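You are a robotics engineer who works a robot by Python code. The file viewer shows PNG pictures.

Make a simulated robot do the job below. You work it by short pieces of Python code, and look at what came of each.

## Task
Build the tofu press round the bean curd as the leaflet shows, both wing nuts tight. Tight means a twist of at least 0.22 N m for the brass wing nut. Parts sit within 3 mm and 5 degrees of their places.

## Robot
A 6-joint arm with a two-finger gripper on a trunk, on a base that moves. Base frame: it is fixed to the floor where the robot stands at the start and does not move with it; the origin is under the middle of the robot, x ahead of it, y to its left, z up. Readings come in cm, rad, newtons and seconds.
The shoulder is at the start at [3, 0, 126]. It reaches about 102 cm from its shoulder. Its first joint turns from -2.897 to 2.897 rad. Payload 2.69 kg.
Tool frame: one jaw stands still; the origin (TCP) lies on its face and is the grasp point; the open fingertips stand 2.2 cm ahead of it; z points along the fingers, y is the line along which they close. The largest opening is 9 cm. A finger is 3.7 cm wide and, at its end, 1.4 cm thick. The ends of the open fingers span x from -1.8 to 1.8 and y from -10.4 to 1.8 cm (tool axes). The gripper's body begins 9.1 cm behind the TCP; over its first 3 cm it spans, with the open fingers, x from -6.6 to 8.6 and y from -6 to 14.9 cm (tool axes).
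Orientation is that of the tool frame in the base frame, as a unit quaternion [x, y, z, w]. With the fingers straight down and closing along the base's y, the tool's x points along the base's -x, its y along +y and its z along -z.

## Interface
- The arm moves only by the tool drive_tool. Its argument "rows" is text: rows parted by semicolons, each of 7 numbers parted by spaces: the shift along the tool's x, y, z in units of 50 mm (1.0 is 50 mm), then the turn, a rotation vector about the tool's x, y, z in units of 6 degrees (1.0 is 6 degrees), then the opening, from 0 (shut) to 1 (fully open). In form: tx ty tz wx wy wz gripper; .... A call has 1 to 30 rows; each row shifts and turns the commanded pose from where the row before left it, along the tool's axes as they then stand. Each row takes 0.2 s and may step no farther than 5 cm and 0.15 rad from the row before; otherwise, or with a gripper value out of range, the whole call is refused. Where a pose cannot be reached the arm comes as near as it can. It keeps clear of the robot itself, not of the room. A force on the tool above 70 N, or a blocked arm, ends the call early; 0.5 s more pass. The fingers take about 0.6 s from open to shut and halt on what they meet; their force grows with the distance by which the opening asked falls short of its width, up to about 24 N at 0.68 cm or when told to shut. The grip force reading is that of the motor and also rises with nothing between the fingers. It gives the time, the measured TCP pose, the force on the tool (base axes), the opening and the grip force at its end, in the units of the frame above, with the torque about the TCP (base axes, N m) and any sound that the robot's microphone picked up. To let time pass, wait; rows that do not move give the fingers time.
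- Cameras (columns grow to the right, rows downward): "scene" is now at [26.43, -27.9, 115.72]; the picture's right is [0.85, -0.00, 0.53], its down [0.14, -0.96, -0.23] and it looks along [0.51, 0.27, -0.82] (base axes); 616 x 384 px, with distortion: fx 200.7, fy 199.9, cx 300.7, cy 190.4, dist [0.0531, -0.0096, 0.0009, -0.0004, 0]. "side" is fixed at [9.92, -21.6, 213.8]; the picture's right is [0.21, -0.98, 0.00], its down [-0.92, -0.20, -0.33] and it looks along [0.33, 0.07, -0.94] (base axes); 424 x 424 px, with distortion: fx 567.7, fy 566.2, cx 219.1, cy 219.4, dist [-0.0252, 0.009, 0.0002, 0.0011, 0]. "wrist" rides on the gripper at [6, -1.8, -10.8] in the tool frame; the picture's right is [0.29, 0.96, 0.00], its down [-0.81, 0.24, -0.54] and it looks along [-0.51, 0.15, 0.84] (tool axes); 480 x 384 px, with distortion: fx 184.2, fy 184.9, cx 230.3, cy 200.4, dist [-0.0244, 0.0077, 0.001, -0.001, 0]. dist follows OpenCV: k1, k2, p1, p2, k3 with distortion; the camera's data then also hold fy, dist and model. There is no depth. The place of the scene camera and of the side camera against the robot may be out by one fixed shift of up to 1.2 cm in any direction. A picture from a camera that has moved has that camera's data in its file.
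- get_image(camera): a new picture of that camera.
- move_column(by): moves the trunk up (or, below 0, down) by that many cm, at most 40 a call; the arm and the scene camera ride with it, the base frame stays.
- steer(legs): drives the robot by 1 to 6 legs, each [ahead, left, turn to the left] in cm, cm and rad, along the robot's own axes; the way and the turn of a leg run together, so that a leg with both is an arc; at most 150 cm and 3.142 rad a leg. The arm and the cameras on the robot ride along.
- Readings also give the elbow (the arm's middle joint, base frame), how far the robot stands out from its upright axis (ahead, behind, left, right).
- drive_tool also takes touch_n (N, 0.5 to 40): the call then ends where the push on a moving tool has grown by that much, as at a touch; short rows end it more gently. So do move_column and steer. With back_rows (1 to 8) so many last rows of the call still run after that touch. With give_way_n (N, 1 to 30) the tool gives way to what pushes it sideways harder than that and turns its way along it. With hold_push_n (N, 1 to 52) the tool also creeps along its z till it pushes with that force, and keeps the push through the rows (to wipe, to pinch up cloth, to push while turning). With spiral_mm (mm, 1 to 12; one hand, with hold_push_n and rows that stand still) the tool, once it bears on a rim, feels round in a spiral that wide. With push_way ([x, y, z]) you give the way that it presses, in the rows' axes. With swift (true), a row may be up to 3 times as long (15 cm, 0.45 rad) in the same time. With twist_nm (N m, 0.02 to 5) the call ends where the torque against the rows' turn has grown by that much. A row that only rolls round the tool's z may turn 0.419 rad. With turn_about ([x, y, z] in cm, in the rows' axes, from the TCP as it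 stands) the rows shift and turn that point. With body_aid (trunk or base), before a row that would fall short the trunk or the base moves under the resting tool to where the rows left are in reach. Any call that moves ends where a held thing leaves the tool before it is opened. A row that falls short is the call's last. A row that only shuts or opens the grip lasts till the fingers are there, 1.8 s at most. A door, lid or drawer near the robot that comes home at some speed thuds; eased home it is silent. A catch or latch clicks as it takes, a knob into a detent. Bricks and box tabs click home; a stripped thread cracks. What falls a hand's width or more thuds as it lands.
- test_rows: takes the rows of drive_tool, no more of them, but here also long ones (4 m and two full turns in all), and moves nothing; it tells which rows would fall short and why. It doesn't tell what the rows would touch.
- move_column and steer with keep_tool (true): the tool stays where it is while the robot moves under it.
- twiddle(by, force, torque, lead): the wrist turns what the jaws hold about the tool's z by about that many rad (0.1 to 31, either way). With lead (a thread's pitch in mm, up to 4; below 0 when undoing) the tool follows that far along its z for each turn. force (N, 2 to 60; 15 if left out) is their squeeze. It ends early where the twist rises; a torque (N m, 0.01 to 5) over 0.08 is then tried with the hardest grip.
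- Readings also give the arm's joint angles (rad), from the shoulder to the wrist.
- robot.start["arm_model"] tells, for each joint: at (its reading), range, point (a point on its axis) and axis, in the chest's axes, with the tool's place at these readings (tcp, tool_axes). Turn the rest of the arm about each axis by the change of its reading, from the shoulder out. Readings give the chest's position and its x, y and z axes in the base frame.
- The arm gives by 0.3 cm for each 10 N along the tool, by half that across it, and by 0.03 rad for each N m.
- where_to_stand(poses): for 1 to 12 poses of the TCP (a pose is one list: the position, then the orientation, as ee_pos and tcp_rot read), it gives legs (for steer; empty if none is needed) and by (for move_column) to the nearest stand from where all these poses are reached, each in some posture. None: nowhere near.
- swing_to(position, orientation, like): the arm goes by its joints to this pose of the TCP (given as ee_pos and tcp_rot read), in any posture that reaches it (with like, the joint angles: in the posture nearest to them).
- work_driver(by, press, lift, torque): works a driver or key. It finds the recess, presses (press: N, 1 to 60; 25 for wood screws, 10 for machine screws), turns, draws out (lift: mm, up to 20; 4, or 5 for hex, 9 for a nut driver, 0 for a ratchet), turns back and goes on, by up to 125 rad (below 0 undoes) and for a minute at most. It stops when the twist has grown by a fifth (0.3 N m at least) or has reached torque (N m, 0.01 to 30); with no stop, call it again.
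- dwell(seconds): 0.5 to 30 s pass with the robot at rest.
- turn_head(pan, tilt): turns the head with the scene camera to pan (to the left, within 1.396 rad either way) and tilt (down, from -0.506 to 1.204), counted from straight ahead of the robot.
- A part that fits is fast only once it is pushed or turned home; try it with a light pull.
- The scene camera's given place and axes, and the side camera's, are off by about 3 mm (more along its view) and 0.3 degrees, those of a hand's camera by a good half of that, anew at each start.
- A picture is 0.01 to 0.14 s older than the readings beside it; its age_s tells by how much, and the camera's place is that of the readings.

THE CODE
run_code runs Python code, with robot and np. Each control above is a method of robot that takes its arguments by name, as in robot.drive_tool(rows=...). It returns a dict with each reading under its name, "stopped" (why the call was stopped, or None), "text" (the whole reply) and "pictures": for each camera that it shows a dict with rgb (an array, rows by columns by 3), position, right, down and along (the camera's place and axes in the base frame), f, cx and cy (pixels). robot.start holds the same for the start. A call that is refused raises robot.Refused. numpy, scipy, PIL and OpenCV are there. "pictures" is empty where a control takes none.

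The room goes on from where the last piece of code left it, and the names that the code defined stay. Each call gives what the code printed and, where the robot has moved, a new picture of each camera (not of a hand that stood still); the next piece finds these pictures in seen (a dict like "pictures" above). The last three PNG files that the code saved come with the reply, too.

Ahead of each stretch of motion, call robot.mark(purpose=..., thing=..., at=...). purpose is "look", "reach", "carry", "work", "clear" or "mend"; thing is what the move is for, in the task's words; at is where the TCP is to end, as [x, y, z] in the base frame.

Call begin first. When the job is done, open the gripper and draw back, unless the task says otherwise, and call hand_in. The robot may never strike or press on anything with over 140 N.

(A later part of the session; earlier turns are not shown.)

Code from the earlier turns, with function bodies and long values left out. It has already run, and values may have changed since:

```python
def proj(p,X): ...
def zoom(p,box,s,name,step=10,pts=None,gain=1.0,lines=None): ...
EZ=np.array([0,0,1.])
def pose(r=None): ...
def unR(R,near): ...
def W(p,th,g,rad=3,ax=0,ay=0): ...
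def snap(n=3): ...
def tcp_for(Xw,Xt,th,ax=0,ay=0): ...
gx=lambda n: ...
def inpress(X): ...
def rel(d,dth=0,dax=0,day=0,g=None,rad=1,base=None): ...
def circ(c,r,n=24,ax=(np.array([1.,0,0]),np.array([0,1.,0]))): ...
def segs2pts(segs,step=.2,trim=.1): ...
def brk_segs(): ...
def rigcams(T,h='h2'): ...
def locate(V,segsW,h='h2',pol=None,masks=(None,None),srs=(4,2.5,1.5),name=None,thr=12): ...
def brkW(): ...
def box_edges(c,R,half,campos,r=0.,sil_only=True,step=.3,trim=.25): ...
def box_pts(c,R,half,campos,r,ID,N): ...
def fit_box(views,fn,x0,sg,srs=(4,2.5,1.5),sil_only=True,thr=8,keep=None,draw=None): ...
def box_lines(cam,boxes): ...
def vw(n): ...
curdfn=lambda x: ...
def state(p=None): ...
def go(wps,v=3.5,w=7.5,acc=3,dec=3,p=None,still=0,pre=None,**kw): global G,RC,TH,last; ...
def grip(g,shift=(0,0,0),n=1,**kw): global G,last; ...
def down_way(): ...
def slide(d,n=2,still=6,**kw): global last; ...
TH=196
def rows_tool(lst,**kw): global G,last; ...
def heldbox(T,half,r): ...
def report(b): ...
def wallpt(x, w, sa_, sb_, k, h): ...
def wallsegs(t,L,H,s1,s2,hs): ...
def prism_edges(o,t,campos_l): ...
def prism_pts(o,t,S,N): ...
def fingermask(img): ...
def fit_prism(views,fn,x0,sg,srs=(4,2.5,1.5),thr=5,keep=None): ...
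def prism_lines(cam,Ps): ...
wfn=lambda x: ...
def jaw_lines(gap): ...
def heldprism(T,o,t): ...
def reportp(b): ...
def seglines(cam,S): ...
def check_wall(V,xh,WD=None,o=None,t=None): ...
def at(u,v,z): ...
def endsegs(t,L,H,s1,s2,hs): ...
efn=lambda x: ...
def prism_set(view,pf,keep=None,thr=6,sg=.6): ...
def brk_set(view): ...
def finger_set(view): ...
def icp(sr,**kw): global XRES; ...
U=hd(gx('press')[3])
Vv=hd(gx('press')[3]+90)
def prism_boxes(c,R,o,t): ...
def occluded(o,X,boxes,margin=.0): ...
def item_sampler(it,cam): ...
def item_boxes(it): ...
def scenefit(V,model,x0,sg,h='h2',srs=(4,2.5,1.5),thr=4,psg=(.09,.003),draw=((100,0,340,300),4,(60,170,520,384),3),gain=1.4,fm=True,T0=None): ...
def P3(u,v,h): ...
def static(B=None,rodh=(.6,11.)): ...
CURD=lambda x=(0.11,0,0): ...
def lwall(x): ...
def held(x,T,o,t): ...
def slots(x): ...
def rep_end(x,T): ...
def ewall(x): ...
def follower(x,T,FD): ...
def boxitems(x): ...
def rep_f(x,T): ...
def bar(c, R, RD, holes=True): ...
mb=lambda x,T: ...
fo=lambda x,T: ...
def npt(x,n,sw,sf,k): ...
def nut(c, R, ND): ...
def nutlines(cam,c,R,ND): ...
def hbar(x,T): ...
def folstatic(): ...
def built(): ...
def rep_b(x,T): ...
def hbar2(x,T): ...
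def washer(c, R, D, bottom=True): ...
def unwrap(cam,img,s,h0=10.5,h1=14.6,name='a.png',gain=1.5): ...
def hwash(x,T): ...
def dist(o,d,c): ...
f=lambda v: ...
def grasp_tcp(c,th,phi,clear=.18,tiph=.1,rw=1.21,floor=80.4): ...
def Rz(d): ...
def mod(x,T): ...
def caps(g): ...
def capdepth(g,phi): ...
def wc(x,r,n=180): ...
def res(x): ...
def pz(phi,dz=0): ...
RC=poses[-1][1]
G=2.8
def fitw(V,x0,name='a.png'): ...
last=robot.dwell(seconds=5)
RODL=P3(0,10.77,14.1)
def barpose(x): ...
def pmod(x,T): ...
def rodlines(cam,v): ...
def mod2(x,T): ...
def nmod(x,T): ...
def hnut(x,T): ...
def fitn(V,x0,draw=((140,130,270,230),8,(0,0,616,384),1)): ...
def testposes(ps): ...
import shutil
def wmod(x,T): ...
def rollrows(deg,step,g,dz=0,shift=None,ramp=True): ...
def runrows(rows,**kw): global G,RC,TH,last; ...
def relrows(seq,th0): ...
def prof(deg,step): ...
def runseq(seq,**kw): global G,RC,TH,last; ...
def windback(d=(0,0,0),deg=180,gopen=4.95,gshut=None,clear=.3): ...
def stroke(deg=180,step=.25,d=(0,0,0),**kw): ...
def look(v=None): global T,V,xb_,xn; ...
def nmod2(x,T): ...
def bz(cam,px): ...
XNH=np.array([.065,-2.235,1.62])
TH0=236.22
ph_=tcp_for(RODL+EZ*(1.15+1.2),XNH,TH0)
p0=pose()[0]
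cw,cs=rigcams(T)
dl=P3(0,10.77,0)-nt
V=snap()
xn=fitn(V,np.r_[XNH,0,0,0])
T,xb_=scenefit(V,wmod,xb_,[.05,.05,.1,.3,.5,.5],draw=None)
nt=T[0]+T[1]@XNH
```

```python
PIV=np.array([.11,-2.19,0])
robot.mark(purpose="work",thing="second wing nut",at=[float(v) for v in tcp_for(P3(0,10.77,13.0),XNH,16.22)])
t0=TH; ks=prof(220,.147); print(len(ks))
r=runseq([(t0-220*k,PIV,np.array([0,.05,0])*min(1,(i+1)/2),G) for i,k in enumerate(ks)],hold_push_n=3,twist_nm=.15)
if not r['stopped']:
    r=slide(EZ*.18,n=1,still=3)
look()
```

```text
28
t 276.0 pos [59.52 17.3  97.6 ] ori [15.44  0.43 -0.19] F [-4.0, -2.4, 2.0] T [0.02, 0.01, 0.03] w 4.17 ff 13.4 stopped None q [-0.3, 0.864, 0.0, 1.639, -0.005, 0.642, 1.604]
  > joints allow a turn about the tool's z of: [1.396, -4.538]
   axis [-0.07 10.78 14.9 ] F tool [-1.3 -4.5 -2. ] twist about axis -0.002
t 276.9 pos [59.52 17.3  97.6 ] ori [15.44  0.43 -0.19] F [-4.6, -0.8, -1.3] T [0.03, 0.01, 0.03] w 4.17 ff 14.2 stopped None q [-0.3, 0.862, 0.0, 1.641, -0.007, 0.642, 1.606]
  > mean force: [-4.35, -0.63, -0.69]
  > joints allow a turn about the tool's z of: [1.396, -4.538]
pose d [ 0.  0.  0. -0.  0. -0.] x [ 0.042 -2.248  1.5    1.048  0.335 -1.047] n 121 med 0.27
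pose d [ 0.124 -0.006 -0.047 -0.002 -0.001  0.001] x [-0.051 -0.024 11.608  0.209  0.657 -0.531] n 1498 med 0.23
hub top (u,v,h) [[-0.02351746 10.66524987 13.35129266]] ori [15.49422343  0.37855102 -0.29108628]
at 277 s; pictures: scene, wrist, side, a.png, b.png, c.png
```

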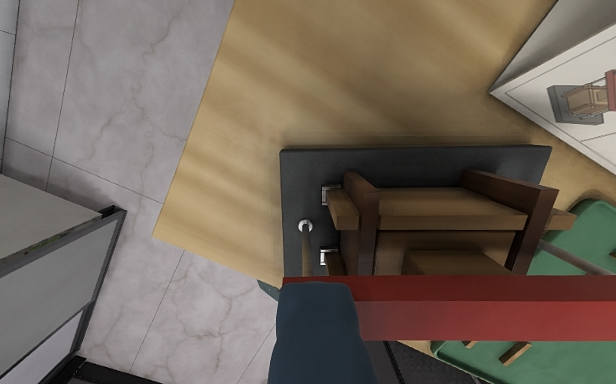

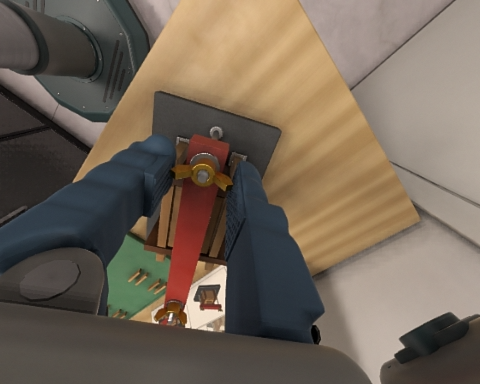

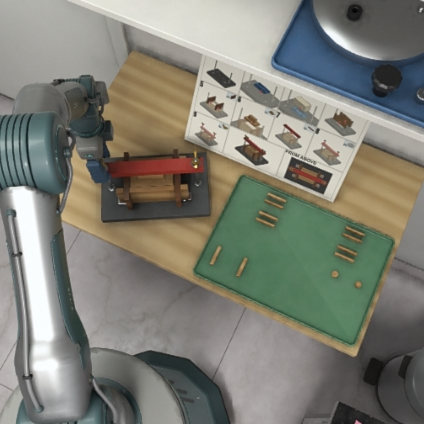

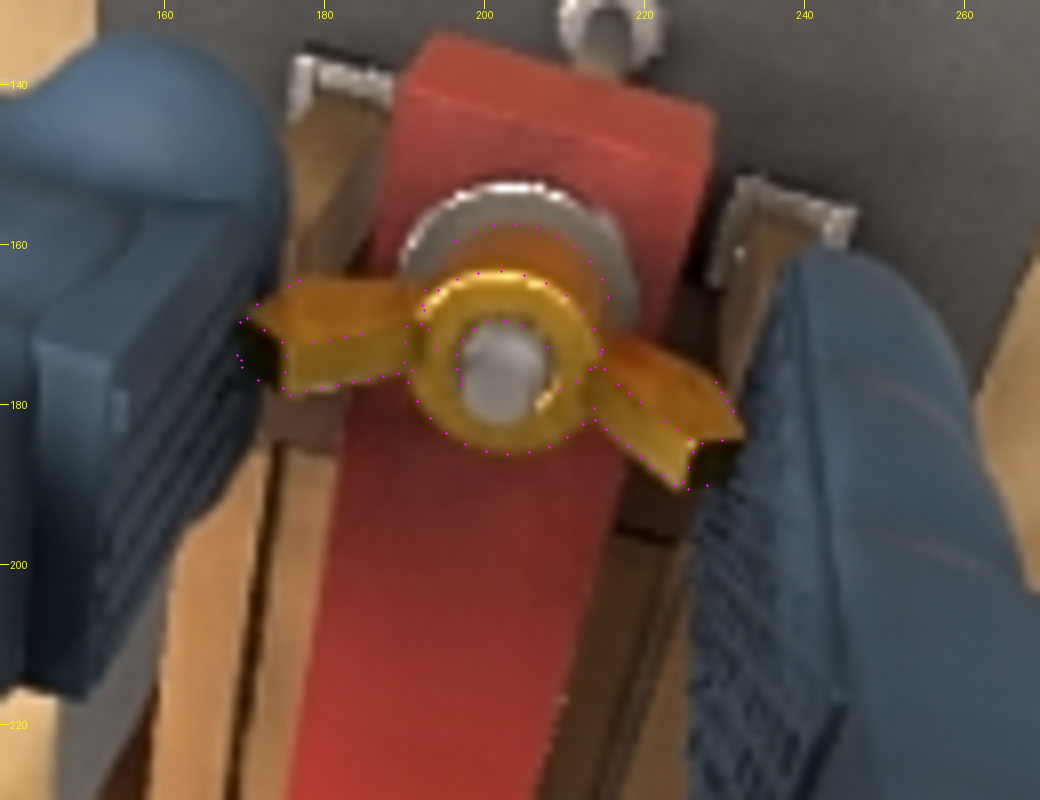

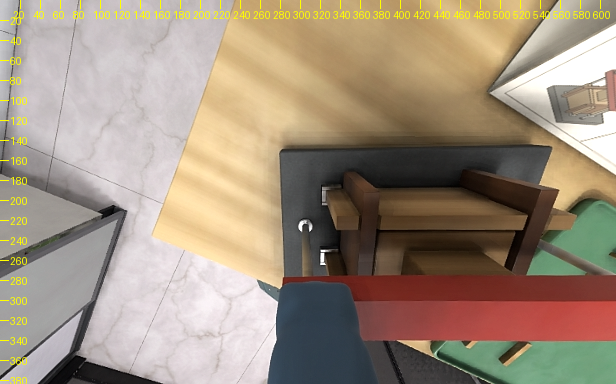

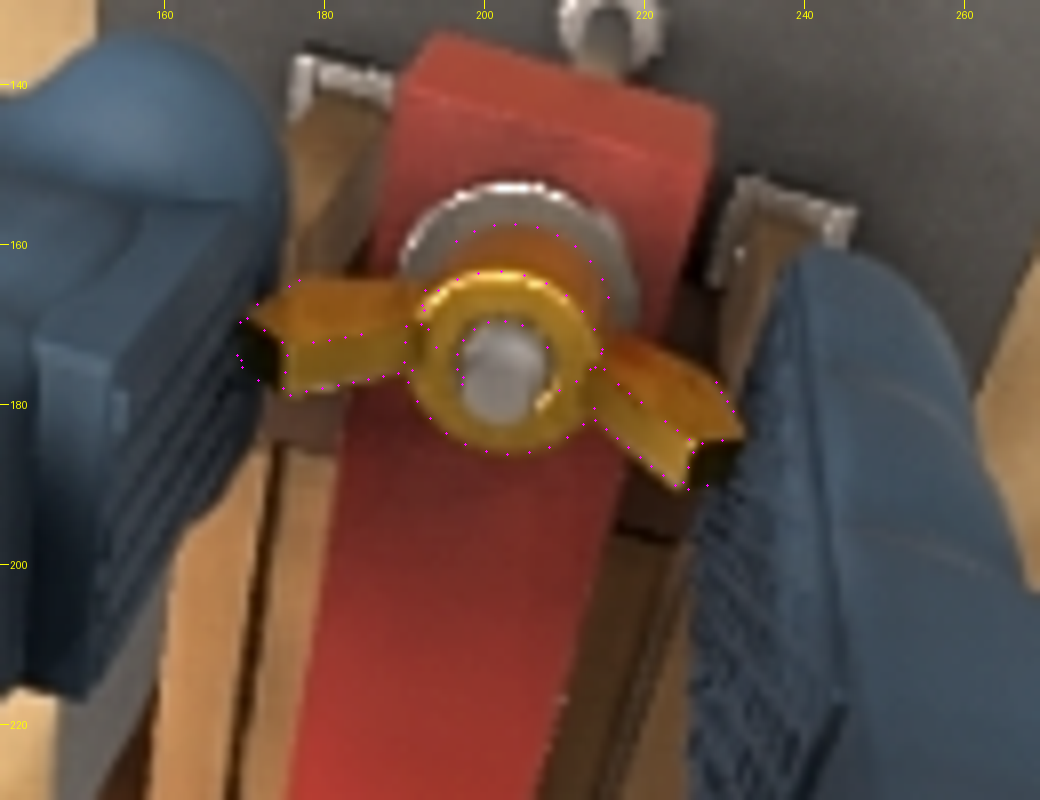

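```python
TOT2=220
d=-U*.05+EZ*.04; PIV=np.array([.10,-2.185,0])
for i in range(4):
    r=windback(d=d,deg=180+(1 if i==0 else .3),gshut=3.7); d=np.zeros(3)
    if r['stopped'] or abs(r['grip_width']-4.17)>.12 or np.linalg.norm(r['force'])>7: print('check'); break
    t0=TH; r=stroke(TH-16.5,.27,twist_nm=.15); TOT2+=t0-TH
    if r['stopped'] or np.linalg.norm(r['force'])>7: print('stop'); break
look(); print(TOT2)
```

```text
t 281.2 pos [55.29 16.33 97.75] ori [196.67  -0.09   0.07] F [-1.5, 1.2, 2.0] T [0.02, 0.0, 0.0] w 4.19 ff 13.9 stopped None q [-0.302, 0.791, 0.0, 1.805, 0.002, 0.545, -1.56]
  > mean force: [-0.85, 0.69, 0.73]
  > joints allow a turn about the tool's z of: [4.538, -1.396]
   axis [-0.03 10.81 15.03] F tool [-0.9  0.6 -0.7] twist about axis -0.033
t 284.2 pos [59.59 17.4  97.66] ori [15.94  0.21  0.27] F [-5.3, -0.9, -0.4] T [0.02, 0.02, -0.02] w 4.19 ff 14.3 stopped None q [-0.297, 0.86, 0.0, 1.644, 0.005, 0.637, 1.585]
  > joints allow a turn about the tool's z of: [1.396, -4.538]
   axis [ 0.03 10.83 14.95] F tool [ 0.6 -5.3  0.4] twist about axis -0.012
t 288.1 pos [55.29 16.26 97.48] ori [196.35  -0.34   0.11] F [-1.0, -0.2, 0.5] T [0.05, 0.02, 0.09] w 4.15 ff 12.3 stopped None q [-0.304, 0.794, 0.0, 1.801, -0.003, 0.546, -1.55]
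  > mean force: [-0.65, 0.08, 0.69]
  > joints allow a turn about the tool's z of: [4.538, -1.396]
   axis [-0.05 10.73 14.75] F tool [-0.3  0.6 -0.7] twist about axis 0.089
t 291.1 pos [59.47 17.53 97.49] ori [15.85  0.12  0.34] F [-4.2, 1.4, -0.4] T [0.03, -0.08, -0.04] w 4.15 ff 14.1 stopped None q [-0.297, 0.862, 0.0, 1.644, 0.01, 0.635, 1.585]
  > joints allow a turn about the tool's z of: [1.396, -4.538]
   axis [-0.05 10.99 14.78] F tool [ 2.5 -3.7  0.4] twist about axis 0.011
t 294.6 pos [55.42 16.31 97.49] ori [196.42  -0.16  -0.02] F [0.2, -1.7, 0.4] T [0.01, -0.04, -0.04] w 4.15 ff 14.4 stopped None q [-0.302, 0.796, 0.0, 1.803, 0.0, 0.543, -1.555]
  > mean force: [-0.43, -0.54, 0.73]
  > joints allow a turn about the tool's z of: [4.538, -1.396]
   axis [ 0.09 10.75 14.77] F tool [ 0.4  0.6 -0.7] twist about axis -0.003
t 297.6 pos [59.66 17.47 97.39] ori [15.78  0.3   0.21] F [-5.2, 2.8, 0.1] T [0.08, -0.05, -0.09] w 4.15 ff 14.3 stopped None q [-0.297, 0.866, 0.0, 1.642, 0.007, 0.635, 1.588]
  > joints allow a turn about the tool's z of: [1.396, -4.538]
   axis [ 0.11 10.88 14.69] F tool [ 4.1 -4.2 -0.1] twist about axis -0.004
t 301.9 pos [55.42 16.41 97.47] ori [196.42  -0.16  -0.02] F [-0.9, 1.4, 0.0] T [0.06, -0.02, 0.07] w 4.15 ff 14.6 stopped None q [-0.302, 0.798, 0.0, 1.801, 0.0, 0.545, -1.553]
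  > mean force: [-0.25, 0.51, 0.63]
  > joints allow a turn about the tool's z of: [4.538, -1.396]
   axis [ 0.12 10.84 14.75] F tool [-0.6  0.1 -0.6] twist about axis 0.036
t 304.9 pos [59.49 17.35 97.34] ori [15.69  0.21  0.27] F [-5.8, 1.8, 1.5] T [-0.03, 0.14, -0.04] w 4.15 ff 14.5 stopped None q [-0.297, 0.867, 0.0, 1.641, 0.009, 0.634, 1.585]
  > joints allow a turn about the tool's z of: [1.396, -4.538]
   axis [-0.08 10.82 14.63] F tool [ 3.3 -5.1 -1.5] twist about axis 0.027
pose d [ 0.  0.  0.  0. -0. -0.] x [ 0.008 -2.256  1.416  1.608  1.992 -0.527] n 110 med 0.21
pose d [ 0.127 -0.005 -0.111 -0.001 -0.001  0.002] x [-0.055 -0.025 11.598  0.11   0.626 -0.487] n 1477 med 0.24
hub top (u,v,h) [[-0.03813588 10.68846844 13.10393838]] ori [15.7827153   0.16878048  0.18610064]
941.6199999999999
at 305 s; pictures: scene, wrist, side, a.png, b.png, c.png
```

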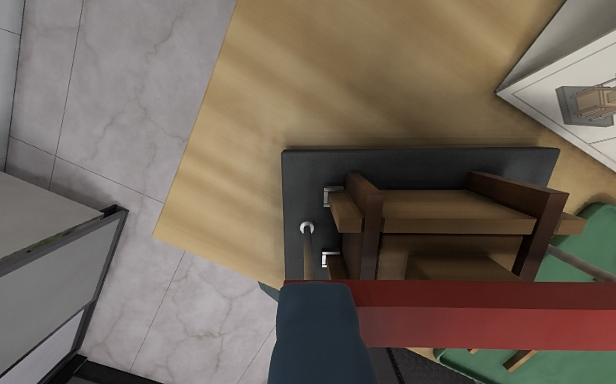

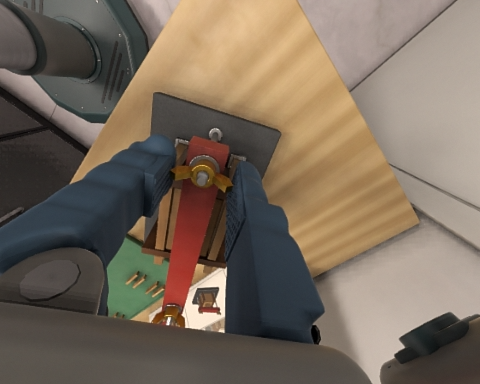

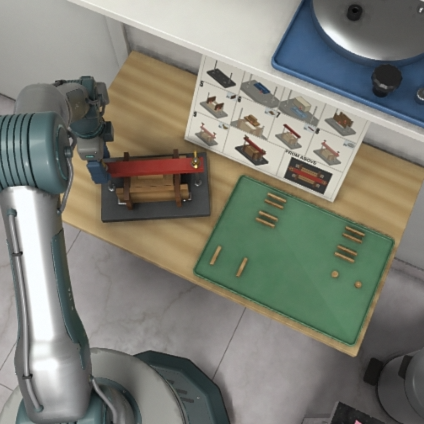

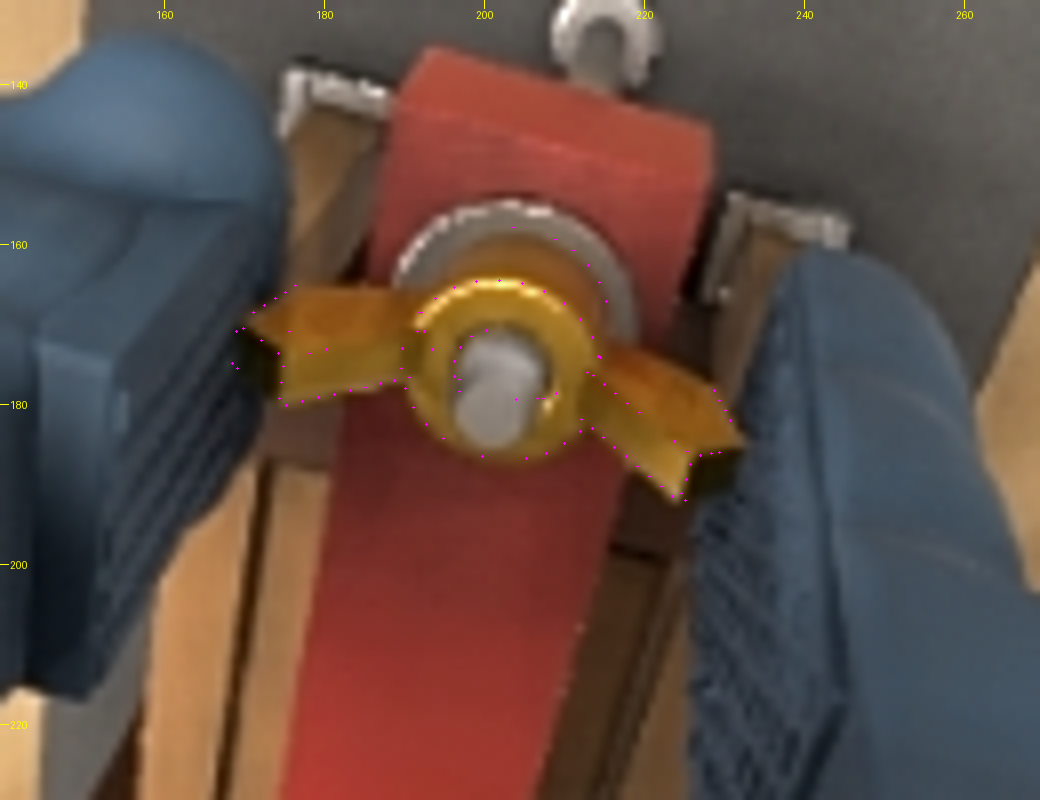

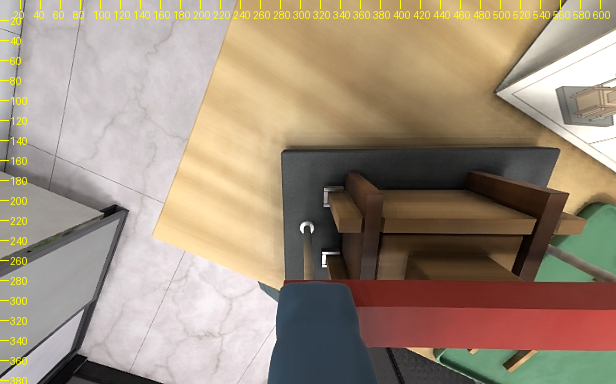

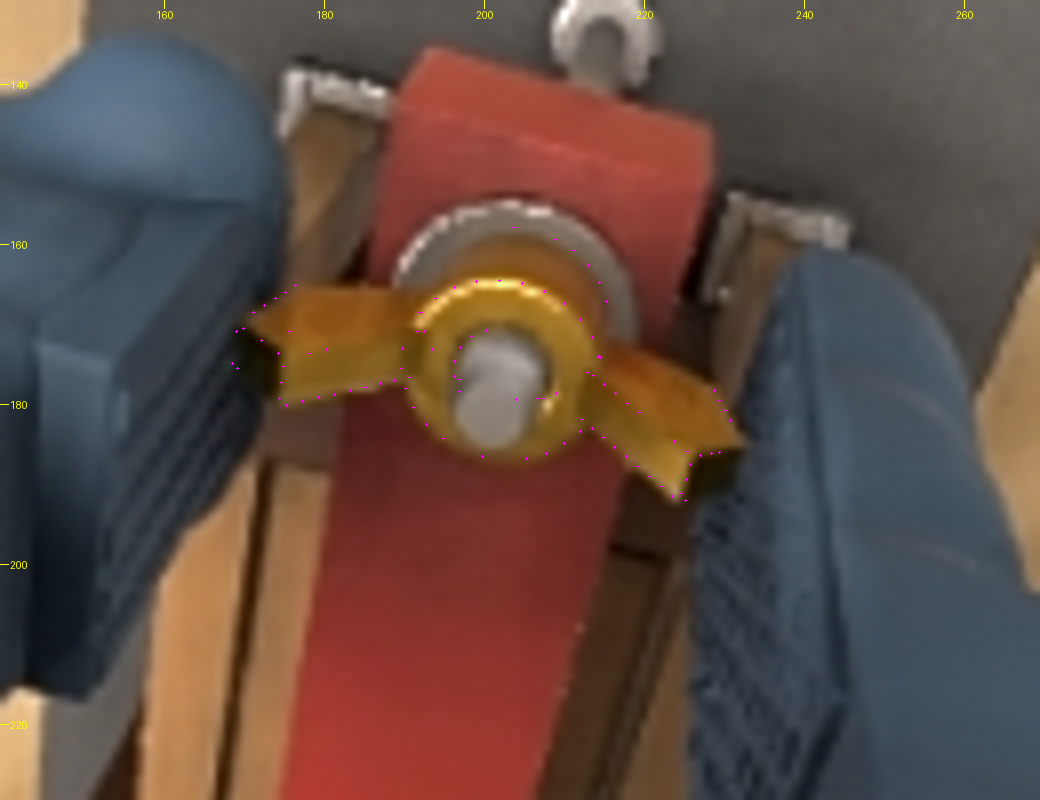

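```python
PIV=np.array([.075,-2.15,0]); d=Vv*.05-U*.075+EZ*.1
for i in range(4):
    r=windback(d=d,deg=180-xn[5],gshut=3.7); d=np.zeros(3)
    if r['stopped'] or abs(r['grip_width']-4.17)>.12 or np.linalg.norm(r['force'])>7: print('check'); break
    t0=TH; r=stroke(TH-16.5,.2,twist_nm=.13); TOT2+=t0-TH
    look(); print('TOT2',TOT2)
    if r['stopped'] or np.linalg.norm(r['force'])>7 or abs(xn[5])>5: print('stop'); break
```

```text
t 309.4 pos [55.31 16.46 97.26] ori [196.83  -0.16  -0.02] F [-1.0, 1.1, 1.2] T [0.04, -0.01, 0.05] w 4.15 ff 14.1 stopped None q [-0.302, 0.798, 0.0, 1.801, -0.002, 0.543, -1.559]
  > mean force: [-0.95, -0.09, 0.51]
  > joints allow a turn about the tool's z of: [4.538, -1.396]
   axis [-0.01 10.96 14.54] F tool [-0.2  0.9 -0.5] twist about axis 0.022
t 313.3 pos [59.5  17.37 97.34] ori [20.2   0.36  0.31] F [-1.5, -3.4, 0.3] T [-0.03, 0.03, -0.05] w 4.15 ff 13.8 stopped stopped in row 17: the torque grew by the amount asked; the commanded pose is now the measured one q [-0.298, 0.867, 0.0, 1.641, 0.007, 0.637, 1.51]
  > joints allow a turn about the tool's z of: [1.396, -4.363]
  > stopped in row 17: the torque grew by the amount asked; the commanded pose is now the measured one
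   axis [-0.03 10.64 14.64] F tool [-2.7 -2.6 -0.3] twist about axis -0.109
pose d [ 0.  0.  0.  0. -0.  0.] x [-0.2   -2.317  1.703 -0.321  0.392  0.329] n 89 med 0.42
pose d [ 0.102  0.014 -0.091 -0.002 -0.002  0.001] x [-0.028 -0.023 11.58  -0.132  0.449 -0.5  ] n 1490 med 0.24
hub top (u,v,h) [[-0.08674166 10.3428655  12.83948837]] ori [20.26871086  0.26605942  0.18539557]
TOT2 1118.4429742951288
stop
at 313 s; pictures: scene, wrist, side, a.png, b.png, c.png
```

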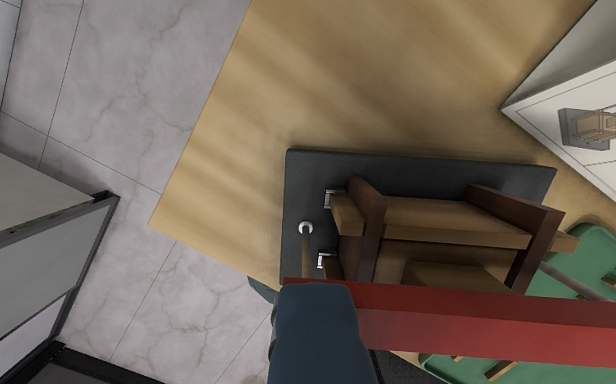

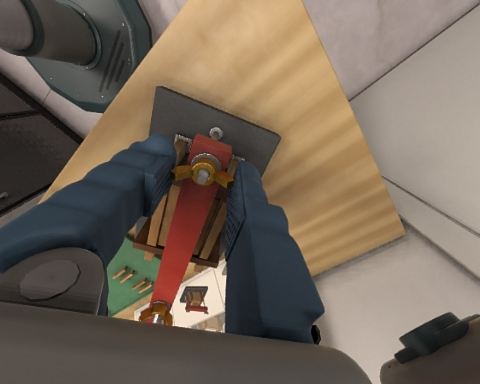

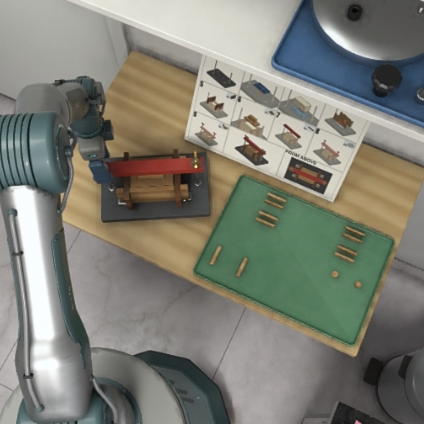

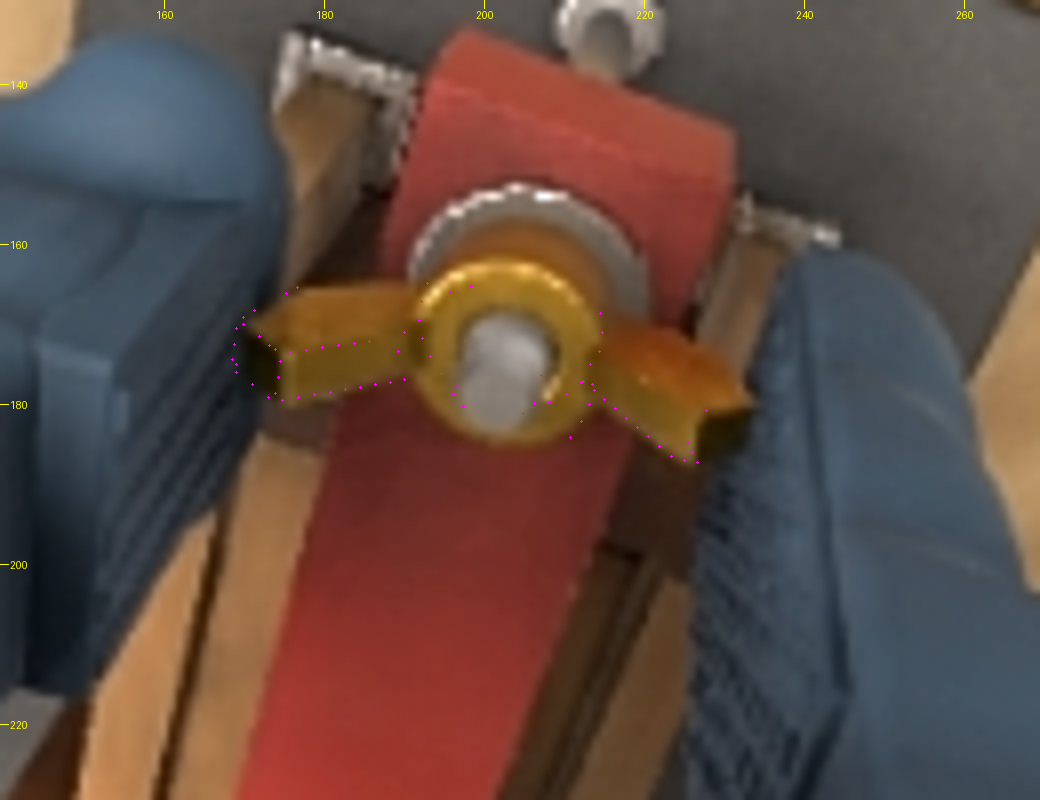

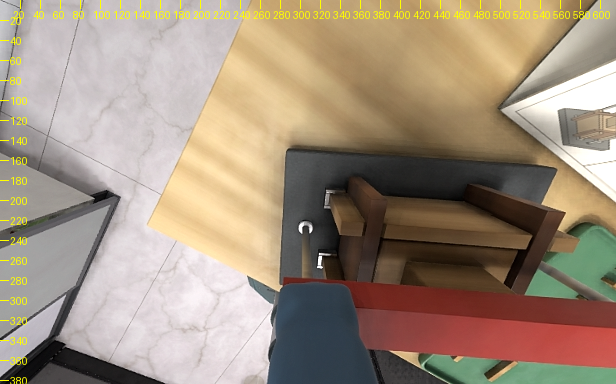

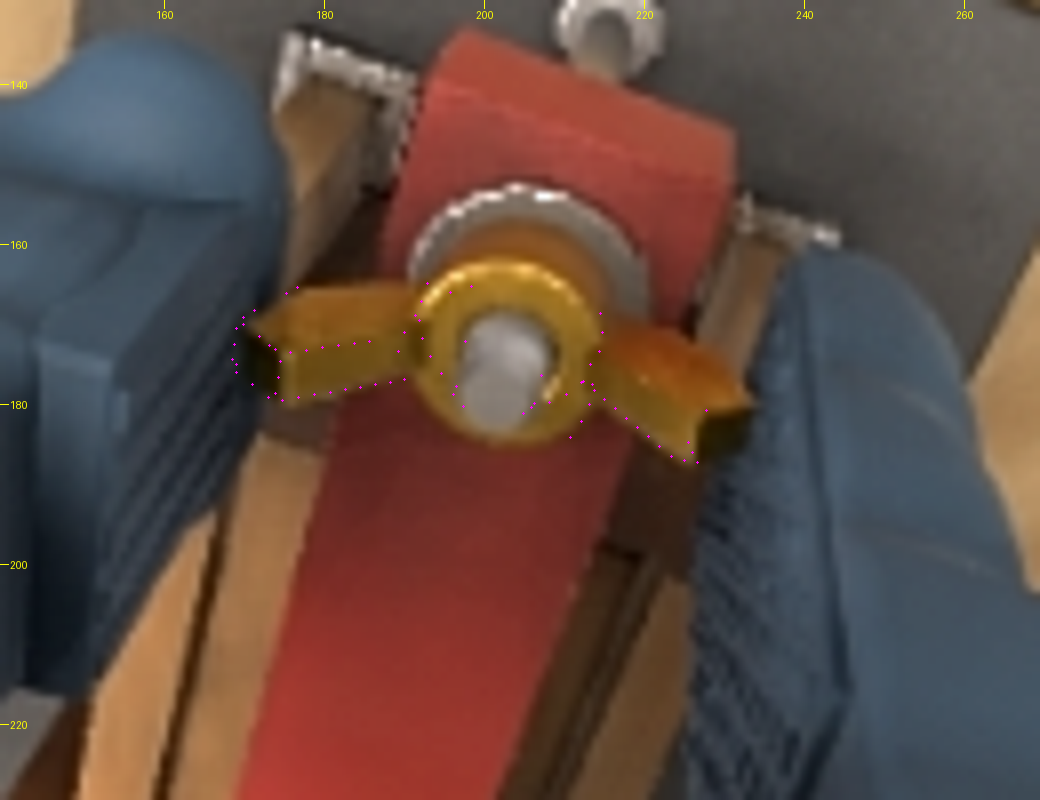

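```python
xn=fitn(V,[.15,-2.23,1.5,0,0,-5]); xn=fitn(V,np.r_[xn[:3],0,0,xn[5]])
nt=T[0]+T[1]@xn[:3]; print(inpress(nt),TH,last['text'])
```

```text
pose d [ 0.  0.  0. -0. -0.  0.] x [ 0.097 -2.251  1.594  2.357  1.617 -6.13 ] n 116 med 0.27
pose d [ 0.  0.  0. -0. -0.  0.] x [ 0.091 -2.248  1.607  1.837  1.824 -6.433] n 117 med 0.29
[[-0.03844019 10.63780836 12.93672341]] 20.20375288339771 t: 313.3
ee_pos: [59.5, 17.37, 97.34]
tcp_rot: [0.572, 0.82, -0.001, -0.004]
force: [-1.5, -3.4, 0.3]
ft_torque: [-0.03, 0.03, -0.05]
grip_width: 4.15
finger_force: 13.8
joint angles: [-0.298, 0.867, 0.0, 1.641, 0.007, 0.637, 1.51]
elbow: [34.88, 9.57, 149.14]
joints allow a turn about the tool's z of: [1.396, -4.363]
trunk travel left (down, up): [-32.9, 21.1]
robot x, y, heading: [-0.08, 0.03, 0.002]
stands out: [71.7, 27.0, 27.0, 27.0]
chest position: [0.33, 0.14, 125.94]
chest axes: [[1.0, -0.0002, -0.0033], [0.0002, 1.0, -0.0006], [0.0034, 0.0006, 1.0]]
head pan, tilt: [-0.002, 0.302]
stopped in row 17: the torque grew by the amount asked; the commanded pose is now the measured one
at 313 s; pictures: a.png, b.png
```

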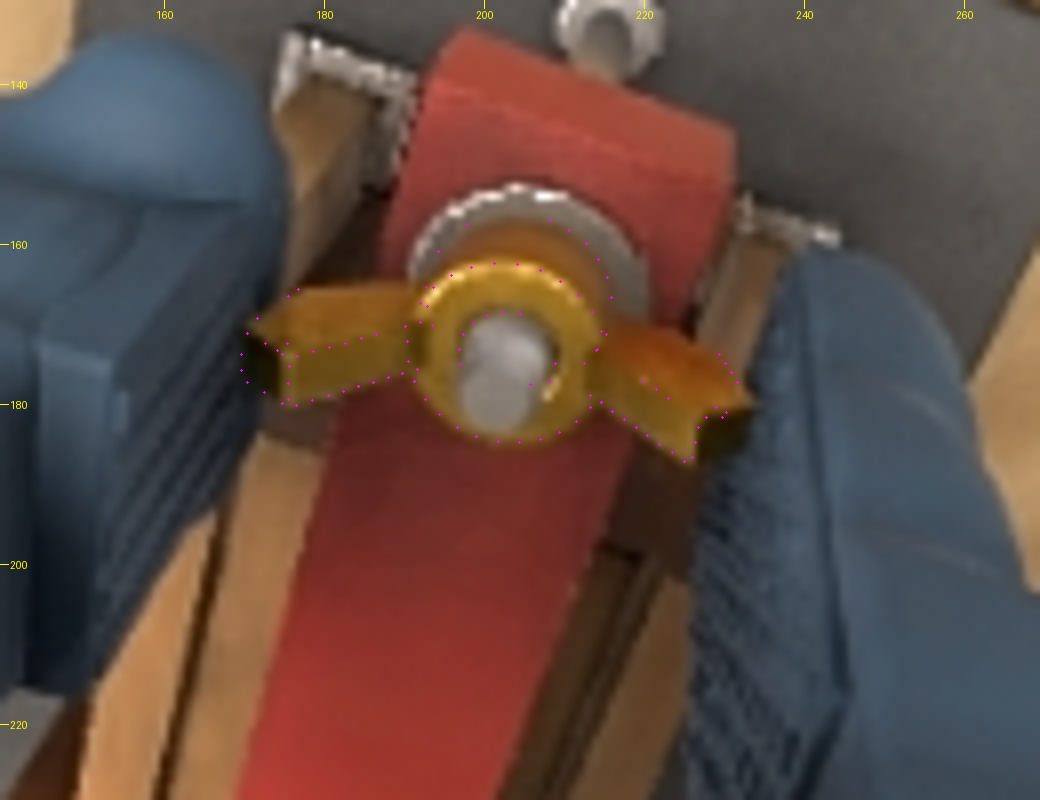

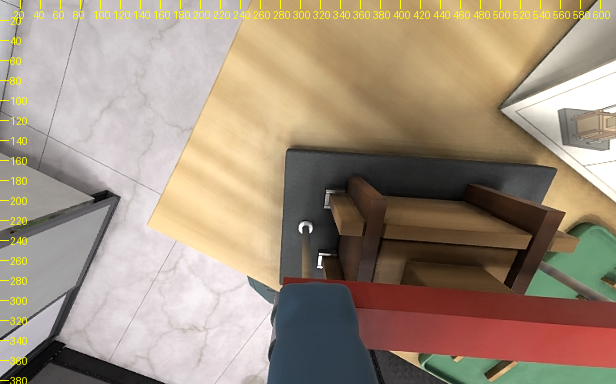

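```python
PIV=np.array([.075,-2.15,0])
r=windback(d=RC@np.array([.15,0,0]),deg=24.3,gopen=4.75,clear=.2)
V=snap(); xn=fitn(V,[0,-2.22,1.55,0,0,18])
```

```text
t 314.8 pos [58.98 18.35 97.28] ori [45.18 -0.04  0.51] F [0.0, 0.1, -0.1] T [-0.03, -0.03, 0.0] w 4.75 ff 0.1 stopped None q [-0.314, 0.862, 0.0, 1.649, 0.014, 0.63, 1.086]
  > joints allow a turn about the tool's z of: [1.92, -4.014]
   axis [-0.03 10.83 14.56] F tool [0.1 0.1 0.1] twist about axis 0.002
pose d [ 0.  0.  0. -0.  0.  0.] x [ 0.014 -2.314  1.483  0.515  1.813 17.958] n 108 med 0.26
at 315 s; pictures: scene, wrist, side, a.png, b.png
```

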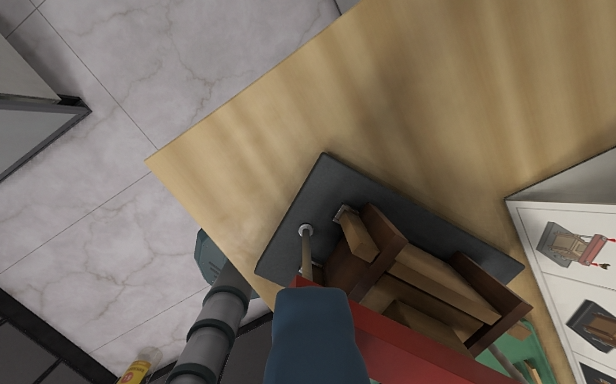

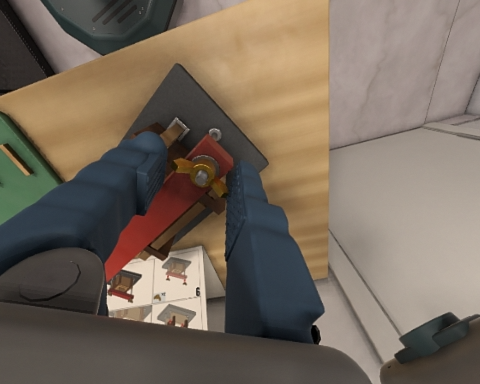

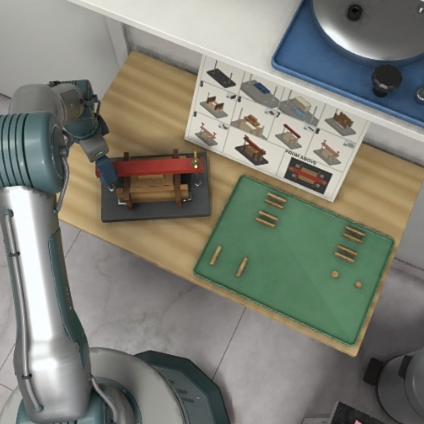

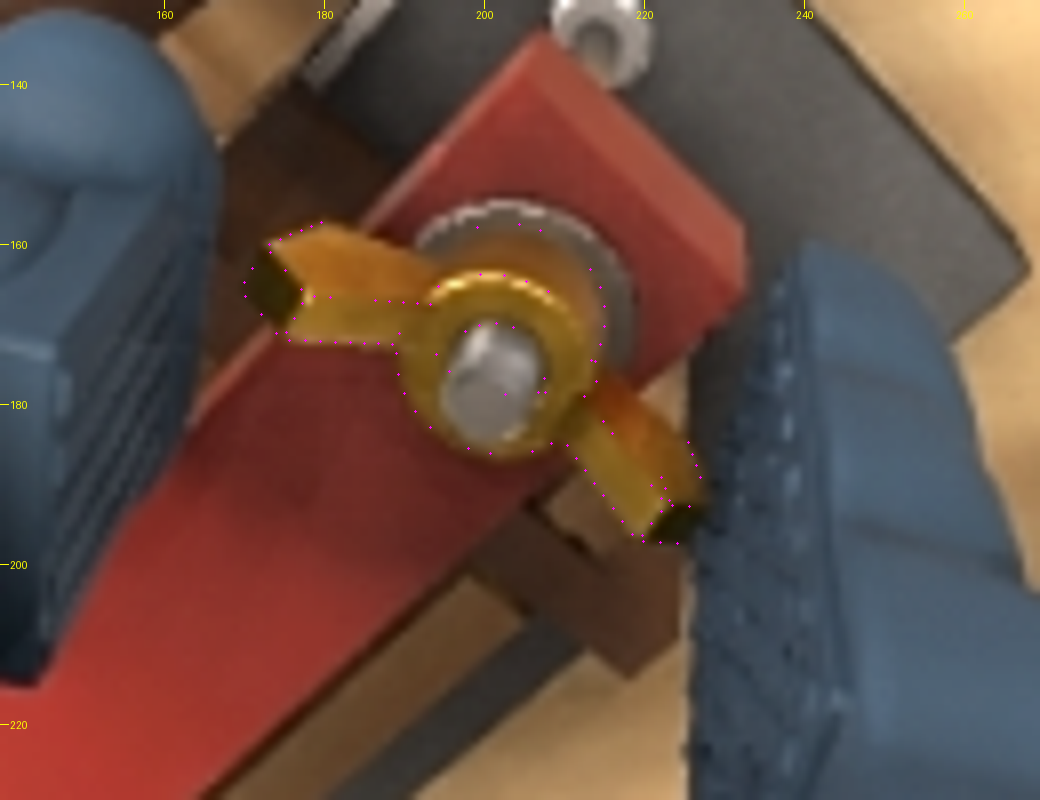

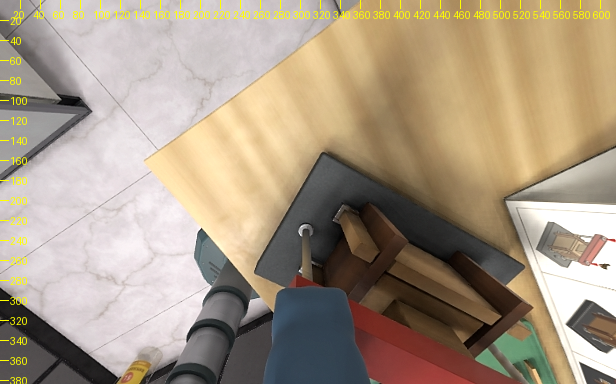

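```python
def twist(n=4):
    o=[]
    for i in range(n):
        q=robot.drive_tool(rows=f'0 0 0 0 0 0 {G/9:.5f}'); p,R=pose(q); c=p+R@np.array([0,-2.18,0])
        F=np.array(q['force']); o.append(np.r_[(np.array(q['ft_torque'])+np.cross((p-c)/100,F))[2],R.T@F])
    o=np.array(o); print('   twist',np.round(o[:,0],3),'mean',round(o[:,0].mean(),3),'F tool',np.round(o[:,1:].mean(0),1),'t',q['t']); return o[:,0].mean()
d=RC@np.array([0,-.12,0])
r=runseq([(TH,PIV,d,G),(TH,PIV,d,3.3)])
PIV=np.array([.075,-2.12,0])
t0=TH; r=runseq([(t0-2*(i+1),PIV,-EZ*.125*2*(i+1)/360,G) for i in range(28)],twist_nm=.28); TOT2+=t0-TH
V=snap(); xn=fitn(V,[0,-2.2,1.55,0,0,16]); shutil.copy('a.png','c.png')
T,xb_=scenefit(V,wmod,xb_,[.05,.05,.1,.3,.5,.5],draw=None); print('hand',unR(T[1],TH),'nut angle',unR(T[1],TH)[0]-xn[5])
```

```text
t 316.1 pos [58.78 18.34 97.37] ori [45.18 -0.04  0.51] F [1.7, 0.5, 0.8] T [0.02, -0.03, 0.0] w 4.01 ff 24.1 stopped None q [-0.314, 0.86, 0.0, 1.656, 0.012, 0.625, 1.086]
  > joints allow a turn about the tool's z of: [1.92, -4.014]
   axis [-0.22 10.87 14.65] F tool [-0.8  1.6 -0.8] twist about axis -0.017
t 324.1 pos [59.36 17.02 97.21] ori [2.43 0.08 0.24] F [-1.7, 0.3, 1.5] T [0.0, 0.0, 0.01] w 4.01 ff 23.7 stopped stopped in row 22: the torque grew by the amount asked; the commanded pose is now the measured one q [-0.29, 0.864, 0.0, 1.651, 0.009, 0.625, 1.81]
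  > joints allow a turn about the tool's z of: [1.222, -4.712]
  > stopped in row 22: the torque grew by the amount asked; the commanded pose is now the measured one
   axis [-0.16 11.   14.5 ] F tool [ 0.4 -1.7 -1.5] twist about axis 0.017
pose d [ 0.  0.  0.  0. -0.  0.] x [-0.108 -2.187  1.571 -0.564  1.524 17.165] n 111 med 0.26
pose d [ 0.218 -0.127 -0.011 -0.001 -0.002  0.001] x [-0.031 -0.02  11.564 -0.347  0.4   -0.5  ] n 1405 med 0.24
hand [ 2.48066097 -0.06112348  0.18316696] nut angle -14.684323782194546
at 324 s; pictures: scene, wrist, side, a.png, b.png, c.png
```

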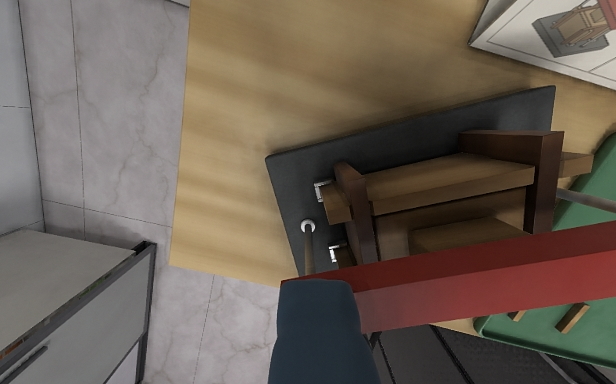

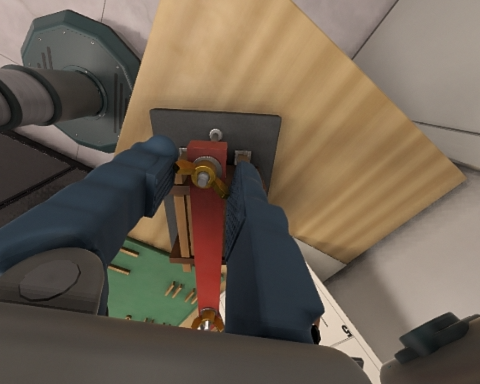

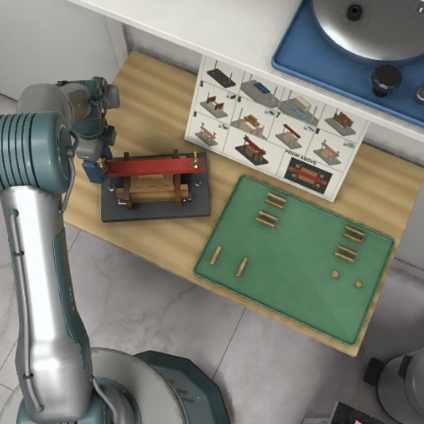

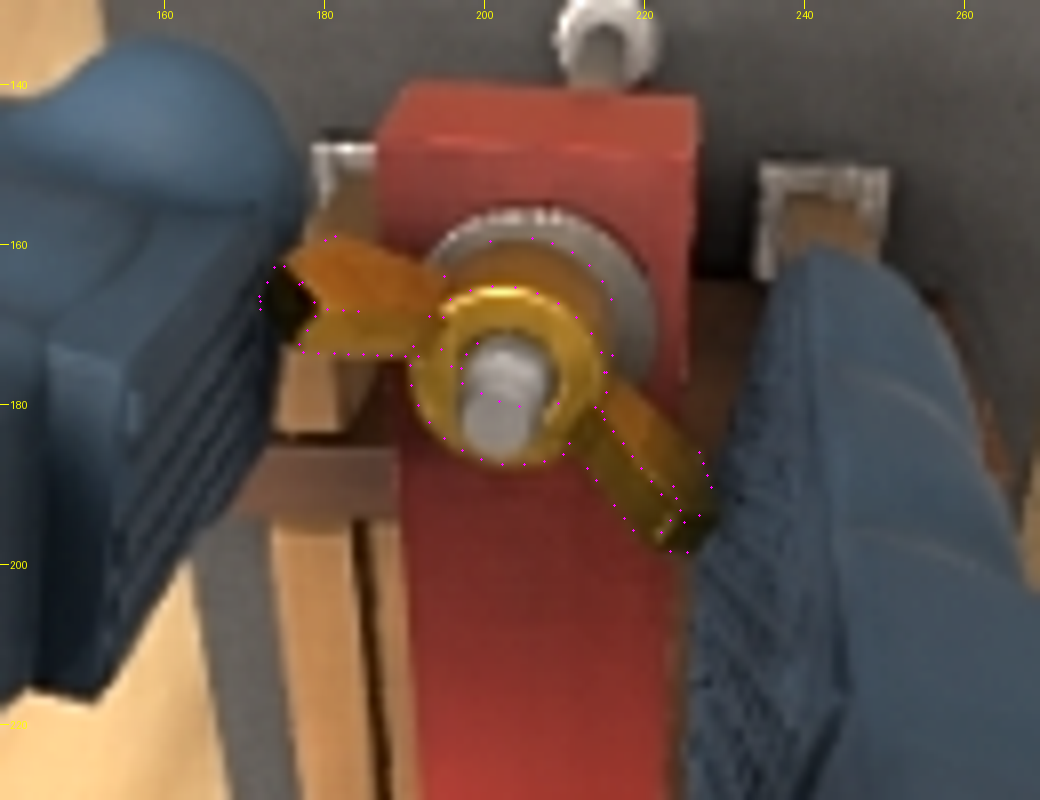

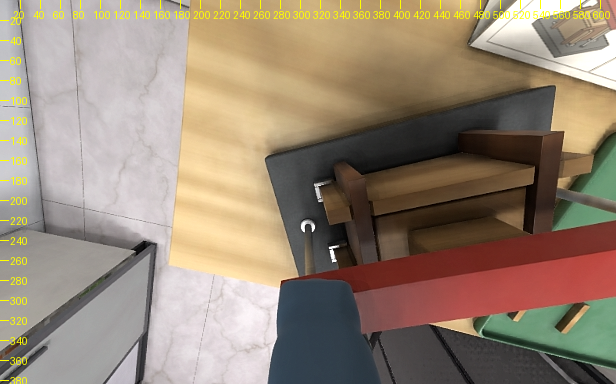

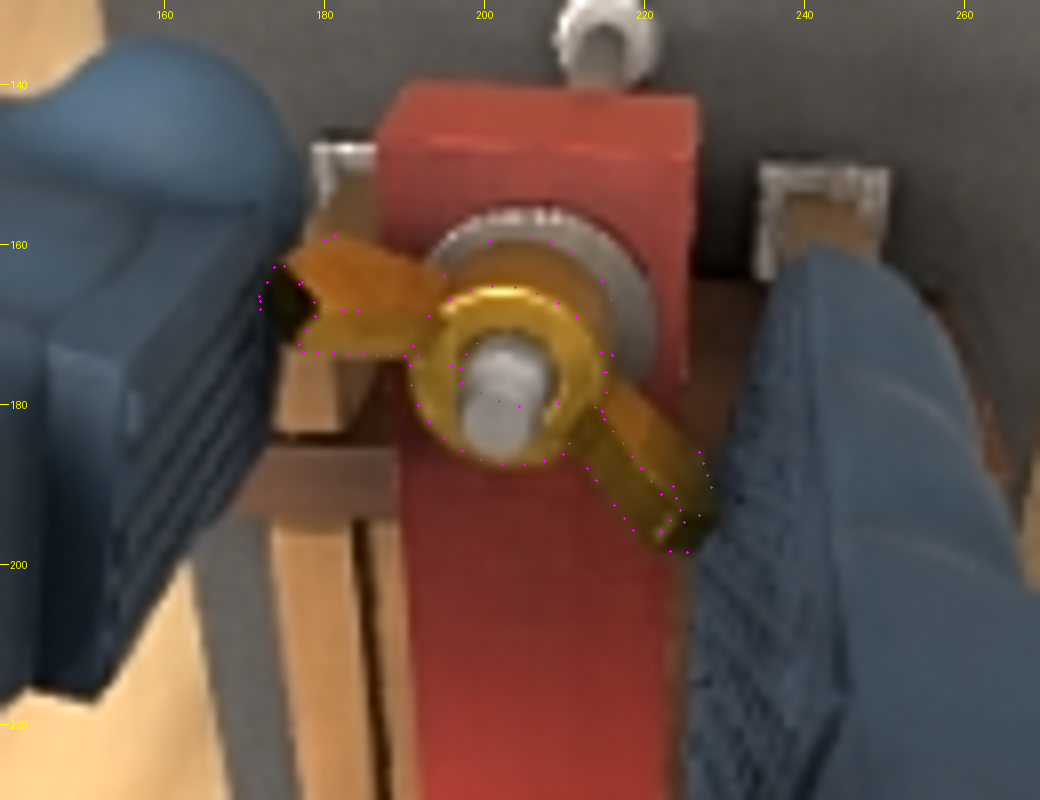

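```python
t0=TH; r=runseq([(t0-1.5*(i+1),PIV,(0,0,0),G) for i in range(4)],twist_nm=.42); TOT2+=t0-TH
tw=twist(5)
V=snap(); xn=fitn(V,xn); shutil.copy('a.png','c.png')
T,xb_=scenefit(V,wmod,xb_,[.05,.05,.1,.3,.5,.5],draw=None); print('hand',unR(T[1],TH),'nut angle',unR(T[1],TH)[0]-xn[5])
```

```text
t 325.9 pos [59.58 16.66 97.22] ori [-2.75  0.09  0.24] F [-1.0, -1.3, 0.3] T [-0.01, -0.01, 0.27] w 4.01 ff 23.7 stopped None q [-0.286, 0.862, 0.0, 1.653, 0.01, 0.623, 1.895]
  > joints allow a turn about the tool's z of: [1.047, -4.887]
   axis [ 0.01 10.77 14.51] F tool [-1.3 -0.9 -0.3] twist about axis 0.241
   twist [0.203 0.185 0.145 0.149 0.146] mean 0.166 F tool [-0.8 -0.5 -1.4] t 327.3
pose d [ 0.  0.  0.  0. -0.  0.] x [-0.132 -2.19   1.621 -1.271  1.348 17.419] n 103 med 0.18
pose d [ 0.006  0.022 -0.01  -0.    -0.001 -0.002] x [-0.026 -0.024 11.566 -0.464  0.563 -0.607] n 1361 med 0.24
hand [-2.87555355  0.01159982  0.23404773] nut angle -20.29505326181755
at 327 s; pictures: scene, wrist, side, a.png, b.png, c.png
```

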